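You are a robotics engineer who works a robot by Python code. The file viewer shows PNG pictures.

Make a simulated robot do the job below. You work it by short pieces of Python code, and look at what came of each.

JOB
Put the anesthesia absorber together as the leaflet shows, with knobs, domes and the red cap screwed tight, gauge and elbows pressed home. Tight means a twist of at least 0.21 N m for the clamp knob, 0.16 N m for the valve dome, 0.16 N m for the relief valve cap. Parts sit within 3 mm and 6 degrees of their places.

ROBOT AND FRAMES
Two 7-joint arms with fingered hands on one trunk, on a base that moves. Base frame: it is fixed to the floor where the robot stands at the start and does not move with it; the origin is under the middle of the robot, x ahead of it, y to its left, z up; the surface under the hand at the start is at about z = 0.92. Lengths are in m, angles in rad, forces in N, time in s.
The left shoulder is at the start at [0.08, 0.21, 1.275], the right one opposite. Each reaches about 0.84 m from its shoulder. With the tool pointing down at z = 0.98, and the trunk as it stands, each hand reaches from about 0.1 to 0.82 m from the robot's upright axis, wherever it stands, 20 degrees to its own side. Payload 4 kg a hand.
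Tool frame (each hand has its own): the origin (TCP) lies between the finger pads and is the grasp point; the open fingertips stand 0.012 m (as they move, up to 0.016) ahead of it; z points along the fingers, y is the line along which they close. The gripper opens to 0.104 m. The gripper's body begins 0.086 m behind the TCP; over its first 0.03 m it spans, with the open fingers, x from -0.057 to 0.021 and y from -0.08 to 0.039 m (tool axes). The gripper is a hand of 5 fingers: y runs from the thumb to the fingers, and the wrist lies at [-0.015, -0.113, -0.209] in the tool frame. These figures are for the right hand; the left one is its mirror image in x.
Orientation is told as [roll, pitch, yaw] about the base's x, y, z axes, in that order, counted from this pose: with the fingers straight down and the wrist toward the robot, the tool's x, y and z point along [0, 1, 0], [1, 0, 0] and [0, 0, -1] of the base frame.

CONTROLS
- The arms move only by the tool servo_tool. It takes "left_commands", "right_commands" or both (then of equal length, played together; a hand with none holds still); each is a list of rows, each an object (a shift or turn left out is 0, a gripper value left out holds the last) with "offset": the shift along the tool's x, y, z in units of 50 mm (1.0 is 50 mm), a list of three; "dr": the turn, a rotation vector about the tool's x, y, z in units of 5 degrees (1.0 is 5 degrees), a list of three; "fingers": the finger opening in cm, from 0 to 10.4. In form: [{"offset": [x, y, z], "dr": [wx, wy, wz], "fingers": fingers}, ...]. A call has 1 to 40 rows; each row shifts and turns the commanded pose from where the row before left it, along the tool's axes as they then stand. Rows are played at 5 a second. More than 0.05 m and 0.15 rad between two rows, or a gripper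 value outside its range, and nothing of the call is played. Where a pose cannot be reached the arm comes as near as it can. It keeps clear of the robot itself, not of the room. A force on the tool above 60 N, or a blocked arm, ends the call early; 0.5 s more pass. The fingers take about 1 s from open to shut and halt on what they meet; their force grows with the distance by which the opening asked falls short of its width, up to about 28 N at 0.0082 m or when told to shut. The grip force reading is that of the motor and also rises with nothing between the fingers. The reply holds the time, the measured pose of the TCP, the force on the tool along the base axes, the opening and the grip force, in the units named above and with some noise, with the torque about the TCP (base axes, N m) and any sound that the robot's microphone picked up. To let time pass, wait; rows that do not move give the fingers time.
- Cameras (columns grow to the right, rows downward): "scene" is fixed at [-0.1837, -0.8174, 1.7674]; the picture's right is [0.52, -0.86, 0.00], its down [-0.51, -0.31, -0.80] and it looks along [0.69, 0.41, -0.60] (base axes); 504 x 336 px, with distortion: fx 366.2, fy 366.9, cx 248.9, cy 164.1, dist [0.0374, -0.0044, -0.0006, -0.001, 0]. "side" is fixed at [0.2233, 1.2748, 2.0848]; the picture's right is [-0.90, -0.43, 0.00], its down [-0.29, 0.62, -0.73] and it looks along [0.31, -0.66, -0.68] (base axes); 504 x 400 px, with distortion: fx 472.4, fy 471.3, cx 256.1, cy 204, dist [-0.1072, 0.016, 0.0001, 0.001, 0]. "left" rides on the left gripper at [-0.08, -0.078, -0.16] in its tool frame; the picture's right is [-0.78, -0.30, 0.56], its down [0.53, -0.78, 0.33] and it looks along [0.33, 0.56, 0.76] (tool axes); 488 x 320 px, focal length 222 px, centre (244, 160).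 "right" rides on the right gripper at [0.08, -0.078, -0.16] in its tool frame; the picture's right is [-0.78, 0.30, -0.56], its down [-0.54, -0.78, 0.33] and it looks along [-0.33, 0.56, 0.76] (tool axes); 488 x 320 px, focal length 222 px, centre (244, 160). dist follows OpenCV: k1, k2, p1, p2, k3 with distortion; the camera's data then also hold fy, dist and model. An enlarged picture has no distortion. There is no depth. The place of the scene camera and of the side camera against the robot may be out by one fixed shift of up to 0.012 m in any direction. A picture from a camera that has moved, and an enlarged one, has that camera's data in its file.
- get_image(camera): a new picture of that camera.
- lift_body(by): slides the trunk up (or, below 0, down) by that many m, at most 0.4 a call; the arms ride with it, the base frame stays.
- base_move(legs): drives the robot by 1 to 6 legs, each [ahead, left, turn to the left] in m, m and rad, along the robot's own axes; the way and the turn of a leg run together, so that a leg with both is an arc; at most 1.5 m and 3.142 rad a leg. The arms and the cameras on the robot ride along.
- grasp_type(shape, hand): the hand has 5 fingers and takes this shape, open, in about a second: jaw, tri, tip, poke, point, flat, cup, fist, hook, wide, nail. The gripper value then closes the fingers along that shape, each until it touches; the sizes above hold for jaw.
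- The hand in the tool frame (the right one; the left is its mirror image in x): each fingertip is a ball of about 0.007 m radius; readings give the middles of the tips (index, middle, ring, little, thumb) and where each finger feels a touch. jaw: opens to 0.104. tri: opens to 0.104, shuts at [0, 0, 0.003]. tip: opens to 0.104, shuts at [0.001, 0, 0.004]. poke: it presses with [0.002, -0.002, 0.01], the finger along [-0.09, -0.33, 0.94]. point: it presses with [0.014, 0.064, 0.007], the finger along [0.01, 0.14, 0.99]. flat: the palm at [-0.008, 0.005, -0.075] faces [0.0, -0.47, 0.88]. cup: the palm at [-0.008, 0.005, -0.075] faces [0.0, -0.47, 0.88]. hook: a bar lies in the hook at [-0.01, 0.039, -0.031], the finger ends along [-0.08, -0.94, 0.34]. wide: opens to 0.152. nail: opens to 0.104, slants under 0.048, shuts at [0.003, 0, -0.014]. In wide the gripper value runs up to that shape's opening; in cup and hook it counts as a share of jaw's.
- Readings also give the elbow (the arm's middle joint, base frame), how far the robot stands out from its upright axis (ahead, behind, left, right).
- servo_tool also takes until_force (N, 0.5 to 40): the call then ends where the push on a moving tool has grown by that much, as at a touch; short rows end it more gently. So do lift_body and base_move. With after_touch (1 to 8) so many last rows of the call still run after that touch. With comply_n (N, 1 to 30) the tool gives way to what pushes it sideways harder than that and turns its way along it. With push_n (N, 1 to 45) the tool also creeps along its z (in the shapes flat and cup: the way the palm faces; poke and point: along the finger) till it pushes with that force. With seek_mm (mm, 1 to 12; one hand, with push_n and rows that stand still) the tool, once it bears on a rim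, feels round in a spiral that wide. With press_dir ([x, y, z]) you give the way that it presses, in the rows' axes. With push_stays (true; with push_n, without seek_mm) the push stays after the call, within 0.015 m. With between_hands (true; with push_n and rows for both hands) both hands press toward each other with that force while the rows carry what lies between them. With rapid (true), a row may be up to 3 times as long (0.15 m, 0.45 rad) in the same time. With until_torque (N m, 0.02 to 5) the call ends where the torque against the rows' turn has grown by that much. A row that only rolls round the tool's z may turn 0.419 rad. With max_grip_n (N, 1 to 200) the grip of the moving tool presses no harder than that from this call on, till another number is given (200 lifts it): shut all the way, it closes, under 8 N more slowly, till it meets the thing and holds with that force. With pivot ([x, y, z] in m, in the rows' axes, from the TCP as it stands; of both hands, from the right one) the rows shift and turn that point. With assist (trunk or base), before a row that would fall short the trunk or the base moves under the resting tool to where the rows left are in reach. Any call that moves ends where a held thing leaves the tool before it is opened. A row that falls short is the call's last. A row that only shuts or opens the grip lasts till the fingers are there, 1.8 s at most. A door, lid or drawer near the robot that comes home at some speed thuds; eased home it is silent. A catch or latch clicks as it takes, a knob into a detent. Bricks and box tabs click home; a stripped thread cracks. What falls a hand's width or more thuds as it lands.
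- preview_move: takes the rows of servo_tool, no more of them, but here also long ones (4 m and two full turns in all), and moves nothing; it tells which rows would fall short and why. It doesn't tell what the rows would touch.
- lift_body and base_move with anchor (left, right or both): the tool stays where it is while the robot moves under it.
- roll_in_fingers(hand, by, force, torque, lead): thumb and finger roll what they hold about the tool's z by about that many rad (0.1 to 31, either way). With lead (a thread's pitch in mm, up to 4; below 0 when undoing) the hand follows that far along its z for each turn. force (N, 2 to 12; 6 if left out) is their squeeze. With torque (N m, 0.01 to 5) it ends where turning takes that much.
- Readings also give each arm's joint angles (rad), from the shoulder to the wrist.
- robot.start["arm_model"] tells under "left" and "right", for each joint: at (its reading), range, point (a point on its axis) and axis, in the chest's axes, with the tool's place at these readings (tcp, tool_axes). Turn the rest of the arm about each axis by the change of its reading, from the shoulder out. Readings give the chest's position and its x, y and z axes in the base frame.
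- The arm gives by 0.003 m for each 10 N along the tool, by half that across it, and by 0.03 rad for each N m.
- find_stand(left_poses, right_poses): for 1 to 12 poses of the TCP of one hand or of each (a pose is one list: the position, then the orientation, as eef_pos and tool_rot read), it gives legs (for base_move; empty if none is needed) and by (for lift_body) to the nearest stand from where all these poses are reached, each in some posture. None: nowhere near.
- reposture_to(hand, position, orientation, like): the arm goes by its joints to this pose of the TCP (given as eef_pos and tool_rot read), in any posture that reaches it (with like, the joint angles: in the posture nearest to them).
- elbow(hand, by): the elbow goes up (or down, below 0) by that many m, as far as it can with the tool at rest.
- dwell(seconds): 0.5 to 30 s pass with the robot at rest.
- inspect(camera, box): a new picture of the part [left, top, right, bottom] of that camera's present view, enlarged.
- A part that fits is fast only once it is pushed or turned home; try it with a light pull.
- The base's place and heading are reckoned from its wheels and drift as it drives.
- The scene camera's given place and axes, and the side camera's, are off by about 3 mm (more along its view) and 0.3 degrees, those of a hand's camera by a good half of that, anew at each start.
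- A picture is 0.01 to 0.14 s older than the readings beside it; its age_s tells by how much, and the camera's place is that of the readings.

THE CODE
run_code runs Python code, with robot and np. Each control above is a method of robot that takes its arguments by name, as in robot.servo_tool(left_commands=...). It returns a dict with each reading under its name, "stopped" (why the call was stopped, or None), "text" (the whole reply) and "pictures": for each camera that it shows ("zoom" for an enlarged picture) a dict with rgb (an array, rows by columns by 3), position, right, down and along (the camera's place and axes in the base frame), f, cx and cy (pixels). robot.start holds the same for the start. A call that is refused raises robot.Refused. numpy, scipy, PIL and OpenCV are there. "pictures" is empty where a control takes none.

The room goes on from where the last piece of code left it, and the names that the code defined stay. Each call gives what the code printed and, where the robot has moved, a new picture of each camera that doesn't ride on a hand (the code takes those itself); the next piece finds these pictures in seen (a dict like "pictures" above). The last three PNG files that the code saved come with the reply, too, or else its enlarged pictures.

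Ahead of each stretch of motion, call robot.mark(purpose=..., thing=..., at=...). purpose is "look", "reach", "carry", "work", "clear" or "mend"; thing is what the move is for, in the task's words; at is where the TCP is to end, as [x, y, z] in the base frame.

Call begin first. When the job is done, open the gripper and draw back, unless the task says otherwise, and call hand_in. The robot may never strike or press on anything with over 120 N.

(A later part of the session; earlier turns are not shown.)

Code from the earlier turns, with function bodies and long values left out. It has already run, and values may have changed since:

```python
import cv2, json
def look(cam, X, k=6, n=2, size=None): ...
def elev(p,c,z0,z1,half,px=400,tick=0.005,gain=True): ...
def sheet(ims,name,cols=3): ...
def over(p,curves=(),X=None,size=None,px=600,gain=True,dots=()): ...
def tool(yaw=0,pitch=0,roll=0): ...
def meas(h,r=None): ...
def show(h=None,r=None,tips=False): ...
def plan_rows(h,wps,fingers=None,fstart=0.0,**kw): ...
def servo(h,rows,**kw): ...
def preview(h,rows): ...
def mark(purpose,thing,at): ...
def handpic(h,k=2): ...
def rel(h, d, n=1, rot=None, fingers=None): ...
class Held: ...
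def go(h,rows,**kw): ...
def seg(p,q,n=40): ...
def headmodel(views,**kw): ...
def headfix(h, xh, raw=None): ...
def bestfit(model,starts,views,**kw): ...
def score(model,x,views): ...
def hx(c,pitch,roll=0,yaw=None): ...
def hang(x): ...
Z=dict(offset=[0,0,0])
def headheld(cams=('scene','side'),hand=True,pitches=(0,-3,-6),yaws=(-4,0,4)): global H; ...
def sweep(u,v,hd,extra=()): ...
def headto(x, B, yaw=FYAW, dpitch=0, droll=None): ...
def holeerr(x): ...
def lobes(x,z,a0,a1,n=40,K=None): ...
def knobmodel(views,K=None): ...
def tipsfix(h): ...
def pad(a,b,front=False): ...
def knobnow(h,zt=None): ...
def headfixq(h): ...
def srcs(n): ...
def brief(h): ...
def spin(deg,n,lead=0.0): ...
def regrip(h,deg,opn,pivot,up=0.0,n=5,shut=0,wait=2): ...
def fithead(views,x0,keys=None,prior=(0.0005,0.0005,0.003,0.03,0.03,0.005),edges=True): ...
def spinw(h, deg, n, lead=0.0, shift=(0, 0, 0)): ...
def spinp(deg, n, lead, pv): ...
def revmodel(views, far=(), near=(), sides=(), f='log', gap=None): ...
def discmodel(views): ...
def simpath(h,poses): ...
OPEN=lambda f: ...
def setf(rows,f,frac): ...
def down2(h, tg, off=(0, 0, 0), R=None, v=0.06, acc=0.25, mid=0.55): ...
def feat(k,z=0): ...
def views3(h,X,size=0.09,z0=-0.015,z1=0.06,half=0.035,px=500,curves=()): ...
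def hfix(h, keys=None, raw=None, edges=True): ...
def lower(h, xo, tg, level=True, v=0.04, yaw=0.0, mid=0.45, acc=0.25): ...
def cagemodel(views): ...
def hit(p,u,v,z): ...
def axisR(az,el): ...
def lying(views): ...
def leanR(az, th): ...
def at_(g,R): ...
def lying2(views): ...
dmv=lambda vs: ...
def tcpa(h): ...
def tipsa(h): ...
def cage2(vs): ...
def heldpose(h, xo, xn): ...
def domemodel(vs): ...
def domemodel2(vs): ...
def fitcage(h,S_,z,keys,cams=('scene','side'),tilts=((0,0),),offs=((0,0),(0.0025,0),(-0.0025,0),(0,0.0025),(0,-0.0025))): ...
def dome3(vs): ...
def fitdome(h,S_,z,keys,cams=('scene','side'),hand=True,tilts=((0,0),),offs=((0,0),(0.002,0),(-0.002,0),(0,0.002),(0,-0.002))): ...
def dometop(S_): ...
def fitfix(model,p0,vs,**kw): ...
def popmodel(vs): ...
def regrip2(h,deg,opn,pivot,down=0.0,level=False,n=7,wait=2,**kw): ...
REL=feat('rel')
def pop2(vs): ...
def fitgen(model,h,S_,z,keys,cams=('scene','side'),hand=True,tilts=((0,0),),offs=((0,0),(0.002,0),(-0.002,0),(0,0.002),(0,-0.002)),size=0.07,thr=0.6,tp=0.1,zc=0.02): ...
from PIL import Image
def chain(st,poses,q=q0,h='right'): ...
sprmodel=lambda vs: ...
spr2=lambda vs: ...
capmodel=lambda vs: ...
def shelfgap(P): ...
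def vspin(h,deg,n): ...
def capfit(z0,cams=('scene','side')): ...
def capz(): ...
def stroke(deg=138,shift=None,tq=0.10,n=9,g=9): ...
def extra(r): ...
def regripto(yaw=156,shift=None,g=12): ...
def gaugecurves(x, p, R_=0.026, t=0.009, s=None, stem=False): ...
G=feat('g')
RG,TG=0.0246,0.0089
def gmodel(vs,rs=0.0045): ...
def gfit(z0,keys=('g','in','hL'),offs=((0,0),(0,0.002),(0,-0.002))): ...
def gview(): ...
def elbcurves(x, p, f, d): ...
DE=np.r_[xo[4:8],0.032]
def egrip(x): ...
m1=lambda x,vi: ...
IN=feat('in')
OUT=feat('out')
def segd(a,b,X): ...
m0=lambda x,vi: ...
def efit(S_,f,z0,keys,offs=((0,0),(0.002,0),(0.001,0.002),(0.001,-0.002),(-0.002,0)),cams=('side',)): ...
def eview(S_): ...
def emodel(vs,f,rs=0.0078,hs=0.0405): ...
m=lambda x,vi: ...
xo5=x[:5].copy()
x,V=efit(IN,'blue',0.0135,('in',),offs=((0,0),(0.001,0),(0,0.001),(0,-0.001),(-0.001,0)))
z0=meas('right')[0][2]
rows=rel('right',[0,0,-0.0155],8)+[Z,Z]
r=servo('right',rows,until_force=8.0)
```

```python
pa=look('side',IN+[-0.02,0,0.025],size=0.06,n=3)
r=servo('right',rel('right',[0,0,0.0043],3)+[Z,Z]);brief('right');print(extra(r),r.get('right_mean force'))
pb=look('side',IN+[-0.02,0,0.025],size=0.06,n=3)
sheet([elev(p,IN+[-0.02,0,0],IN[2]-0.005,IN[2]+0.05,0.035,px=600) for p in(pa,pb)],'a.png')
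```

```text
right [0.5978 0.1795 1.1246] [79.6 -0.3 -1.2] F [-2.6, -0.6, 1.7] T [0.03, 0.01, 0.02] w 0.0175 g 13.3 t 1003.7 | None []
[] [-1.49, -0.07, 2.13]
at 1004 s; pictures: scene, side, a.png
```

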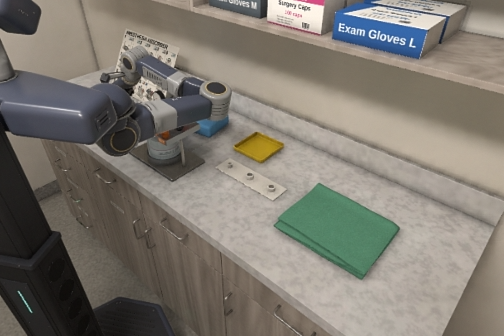

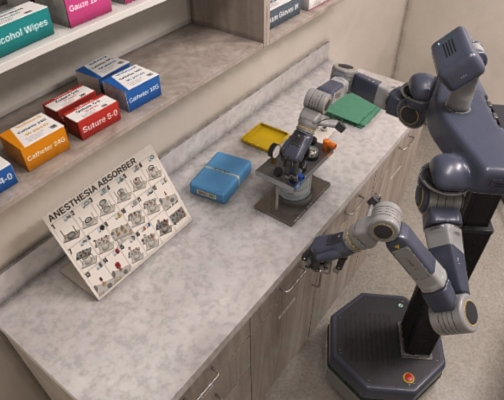

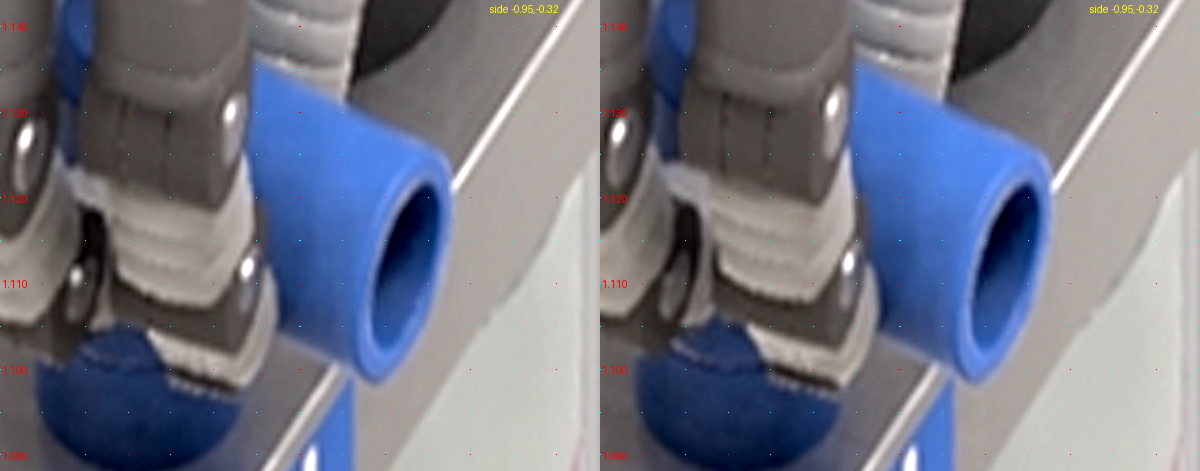

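```python
r=servo('right',rel('right',[0,0,0.0017],2)+[Z,Z]);brief('right');print(extra(r),r.get('right_mean force'))
def spoutfit(S_,f,cams=('side',),free=False,y0=(-10.8,)):
    V=[look(c,S_+[-0.015,0,0.025],size=0.07,n=4) for c in cams]
    m=lambda x,vi: elbcurves(np.r_[x[:3],x[3],x[4],x[5]],V[vi],f,DE)[(0 if free else 3):]
    x=bestfit(m,[np.r_[S_+[0,0,0.0439],0,0,np.radians(y)] for y in(-14,-11,-8)],V,prior=[0.0001,0.0001,0.0001 if not free else 0.001,0.001,0.001,0.3],thr=0.6,srch=(0.0012,0.0008,0.0006))
    print((x[:3]-S_)*1000,np.degrees(x[3:]))
    return x,[over(p,[c for c,f_,s in m(x,i)],X=S_+[-0.015,0,0.025],size=0.065,px=520) for i,p in enumerate(V)]
x1,i1=spoutfit(IN,'blue');x2,i2=spoutfit(OUT,'yellow',free=True)
sheet(i1+i2,'a.png')
```

```text
right [0.598  0.1794 1.1242] [79.7 -0.3 -1.4] F [-2.2, 0.5, -2.8] T [0.04, 0.02, 0.02] w 0.0171 g 13.1 t 1004.6 | None []
[] [-1.61, -0.11, -2.58]
scores [np.float32(14.03), np.float32(14.03), np.float32(14.03)] [ 0.6089  0.1766  1.1366 -0.     -0.0002 -0.2047]
[-0.1935  0.0113 43.4705] [ -0.0022  -0.012  -11.7266]
scores [np.float32(14.96), np.float32(14.96), np.float32(14.96)] [ 0.5699 -0.0281  1.1368 -0.0001 -0.0006 -0.1937]
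[-0.0867 -0.011  43.4614] [ -0.0029  -0.0338 -11.0976]
at 1005 s; pictures: scene, side, a.png
```

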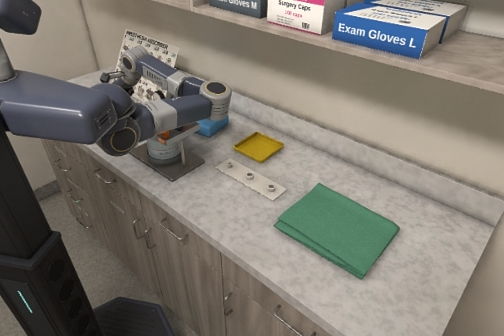

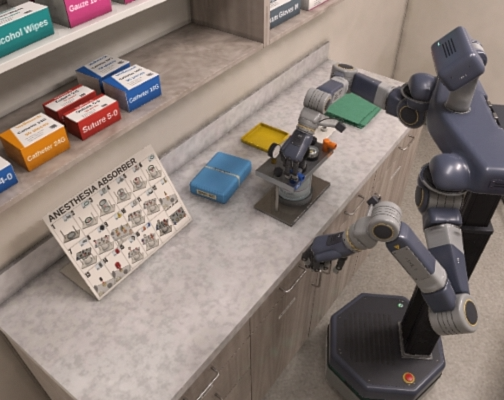

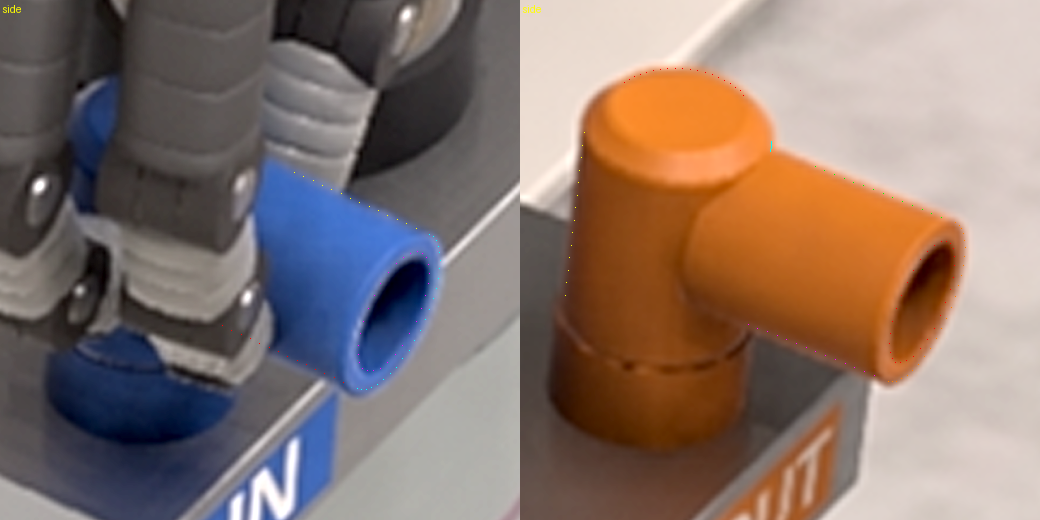

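```python
mark('clear','blue elbow',[0.47,0.1,1.19])
r=servo('right',rel('right',[-0.0003,0,-0.0015],1)+[Z,OPEN(3.2),Z]);brief('right');print(extra(r),r.get('right_mean force'))
p,R=meas('right')
wp=[(p+[0,0,0.035],R),(p+[-0.04,-0.005,0.06],R),([0.47,0.12,1.19],tool(65))]
rows,poses=plan_rows('right',wp,v=0.15,acc=0.3)
print(preview('right',rows),[np.round(q[0],3).tolist() for q in poses])
sp=simpath('right',poses);print(np.round(sp[-1][1],2),np.round(sp[-1][2][3],3),np.round(sp[-1][2][5],3))
x1,i1=spoutfit(IN,'blue');sheet(i1,'a.png')
```

```text
right [0.5989 0.1801 1.1234] [79.6 -0.4 -1.4] F [0.0, 1.4, -0.5] T [0.04, 0.0, 0.0] w 0.0329 g 0.0 t 1006.7 | None []
[] [-0.4, 0.18, -0.32]
every row is in reach [[0.599, 0.18, 1.13], [0.599, 0.18, 1.147], [0.59, 0.179, 1.171], [0.564, 0.176, 1.182], [0.537, 0.169, 1.186], [0.512, 0.156, 1.188], [0.493, 0.142, 1.19], [0.48, 0.13, 1.19], [0.473, 0.123, 1.19], [0.47, 0.12, 1.19]]
[ 0.73  1.83 -1.05  2.25  1.63 -1.34  0.85] [ 0.569 -0.254  1.348] [0.436 0.011 1.399]
scores [np.float32(14.67), np.float32(14.65), np.float32(14.65)] [ 0.6087  0.1767  1.1369 -0.     -0.0004 -0.2144]
[-0.4119  0.0515 43.8044] [ -0.0011  -0.0207 -12.2867]
at 1007 s; pictures: scene, side, a.png
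```

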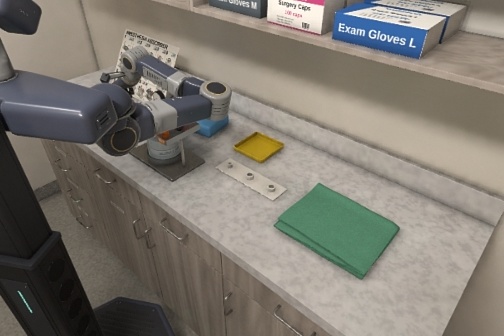

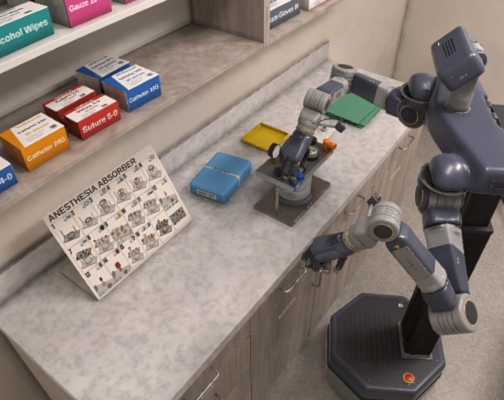

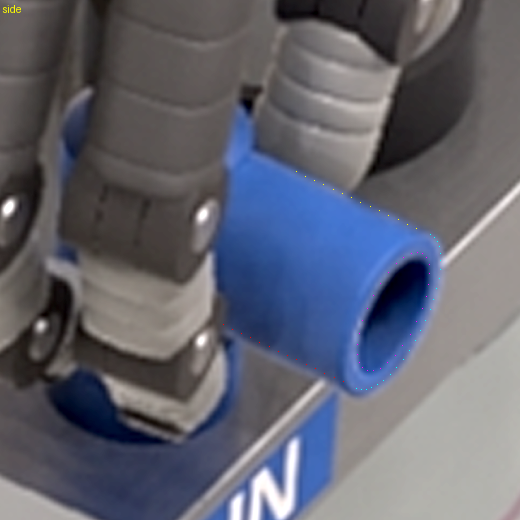

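```python
rows=setf(rows,6.0,0.45)
r=go('right',rows);show()
C=np.array([0.645,0.064,1.06])
vs=[look('side',C,size=0.36,n=3),look('scene',C,size=0.36,n=3)]
sheet([cv2.resize(p['rgb'],None,fx=1.6,fy=1.6,interpolation=cv2.INTER_CUBIC) for p in vs],'a.png')
ph=handpic('right',3);Image.fromarray(cv2.resize(np.asarray(ph['rgb']).astype(np.uint8),None,fx=2,fy=2,interpolation=cv2.INTER_CUBIC)).save('b.png')
```

```text
left p [0.3861 0.5163 1.1507] ypr [9.17 0.   0.06] F [1.0, -0.5, 0.6] T [0.0, 0.0, 0.0] w 0.0397 g 0.0 elb [0.06  0.517 1.148] q [ 1.61  1.16 -0.87  2.08  1.42 -1.72  0.07]
right p [0.469  0.1178 1.191 ] ypr [65.26 -0.    0.23] F [-0.4, 0.0, -0.4] T [-0.01, 0.0, 0.05] w 0.0584 g 0.0 elb [ 0.573 -0.251  1.334] q [ 0.71  1.79 -1.02  2.26  1.62 -1.4   0.85]
t 1009.1 chest z 1.2782 ["right joints allow a turn about the tool's z of: [0.0, -2.793]"]
at 1009 s; pictures: scene, side, a.png
```

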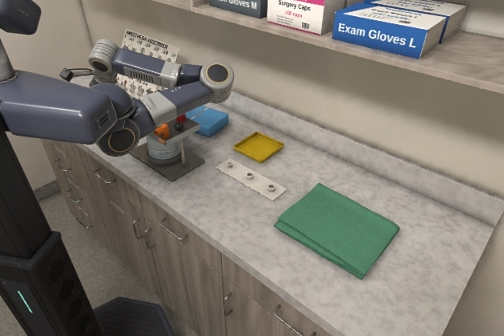

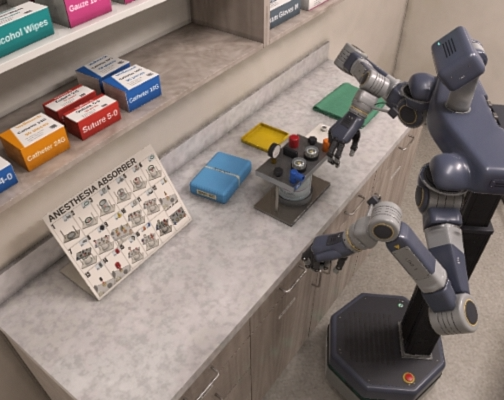

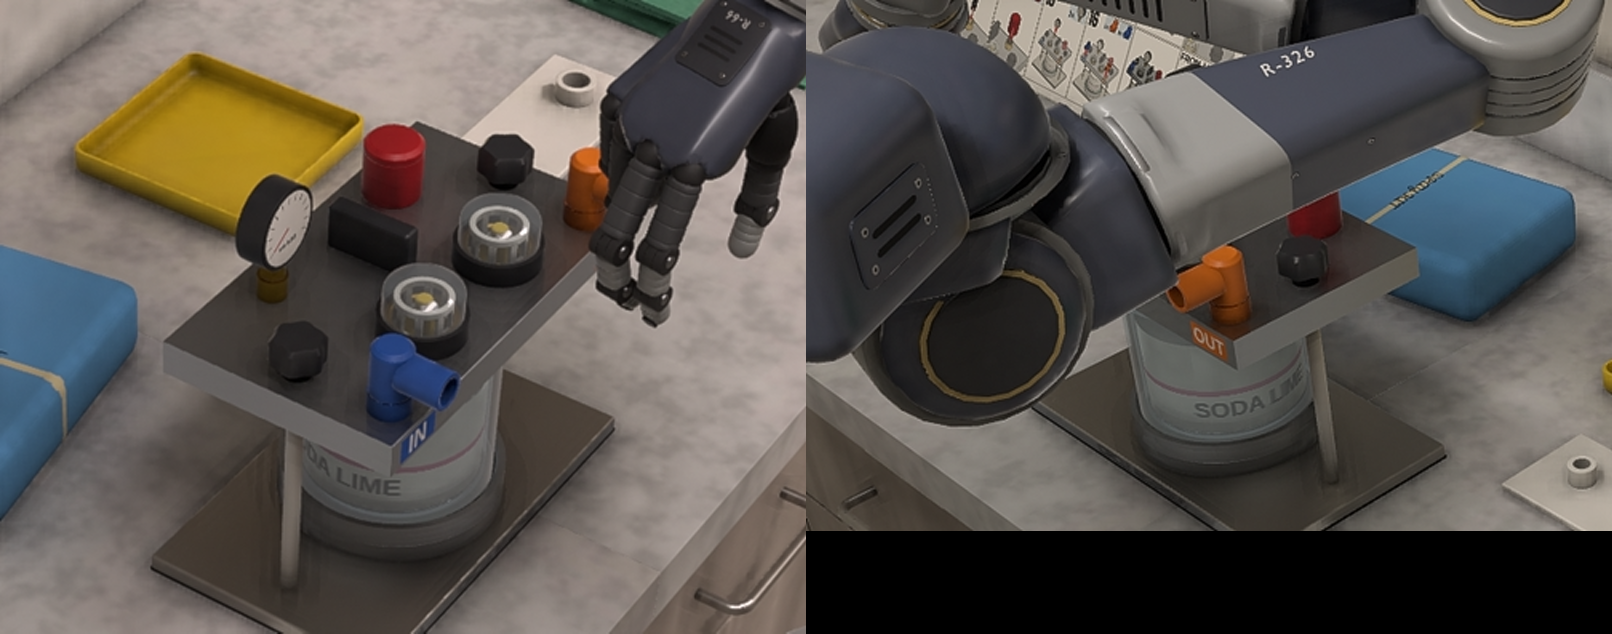

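```python
V=[look('side',G+[0,0,0.04],size=0.09,n=4)]
m=lambda x,vi: gaugecurves(np.r_[x[:3],x[3]],V[vi],RG,TG,s=-1)
xg_=bestfit(m,[np.r_[G+[0,0,z],np.radians(y)] for z in(0.049,0.051) for y in(-13,-11,-8)],V,prior=[0.0003,0.0003,0.002,0.2],thr=0.6,srch=(0.0012,0.0008,0.0006))
print('gauge',(xg_[:3]-G)*1000,np.degrees(xg_[3]))
ims=[over(V[0],[c for c,f,s in m(xg_,0)],X=G+[0,0,0.038],size=0.09,px=480)]
x1,i1=spoutfit(IN,'blue',free=True);ims+=[cv2.resize(i1[0],(480,480))]
x2,i2=spoutfit(OUT,'yellow',cams=('scene',),free=True);ims+=[cv2.resize(i2[0],(480,480))]
for X,s in((REL+[-0.02,-0.015,0.02],0.12),(np.array([0.609,0.07,1.115]),0.15)):
    ims.append(over(look('side',X,size=s,n=3),[],X=X,size=s,px=480))
X=np.array([0.63,0.13,1.11]);ims.append(over(look('right',X,size=0.22,n=2),[],X=X,size=0.2,px=480))
sheet(ims,'a.png')
a0=robot.start['pictures']['scene']['rgb'];a1=robot.get_image(camera='scene')['pictures']['scene']['rgb']
b0=robot.start['pictures']['side']['rgb'];b1=robot.get_image(camera='side')['pictures']['side']['rgb']
sheet([a0,a1,b0,b1],'c.png',cols=2)
```

```text
scores [np.float32(14.23), np.float32(14.23), np.float32(14.22), np.float32(14.22), np.float32(14.22), np.float32(14.21)] [ 0.7054  0.1133  1.1423 -0.1727]
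gauge [ 0.0426  0.1038 49.9548] -9.894448191699599
scores [np.float32(14.69), np.float32(13.9), np.float32(12.25)] [ 0.6081  0.1766  1.1377 -0.     -0.0444 -0.2151]
[-1.0339 -0.0008 44.5343] [ -0.0005  -2.5419 -12.3219]
scores [np.float32(13.34), np.float32(10.87), np.float32(10.87)] [ 0.57   -0.0292  1.1363 -0.     -0.0001 -0.2004]
[ 0.0215 -1.1621 43.0491] [ -0.0026  -0.0068 -11.4811]
at 1009 s; pictures: a.png, c.png
```

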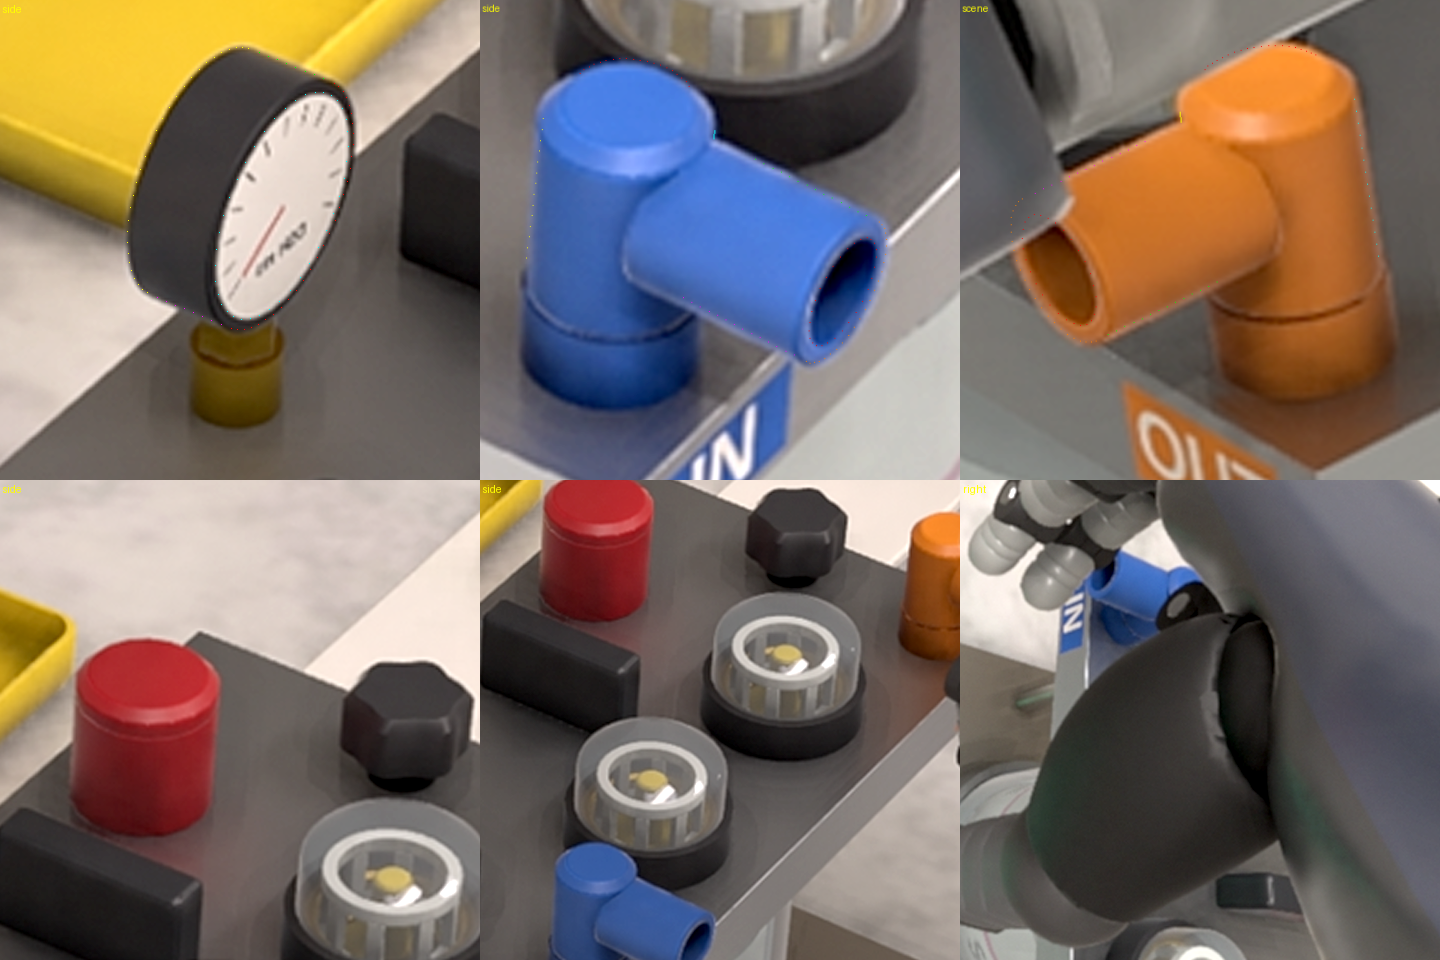

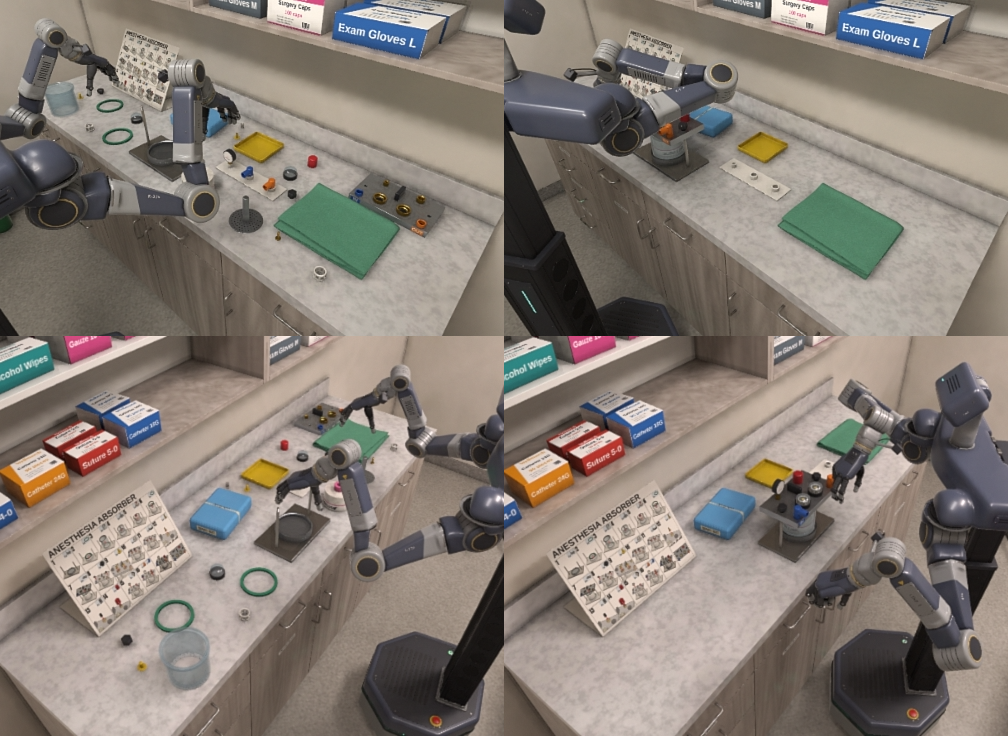

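Request:
hand_in()

```text
Handed in.
```

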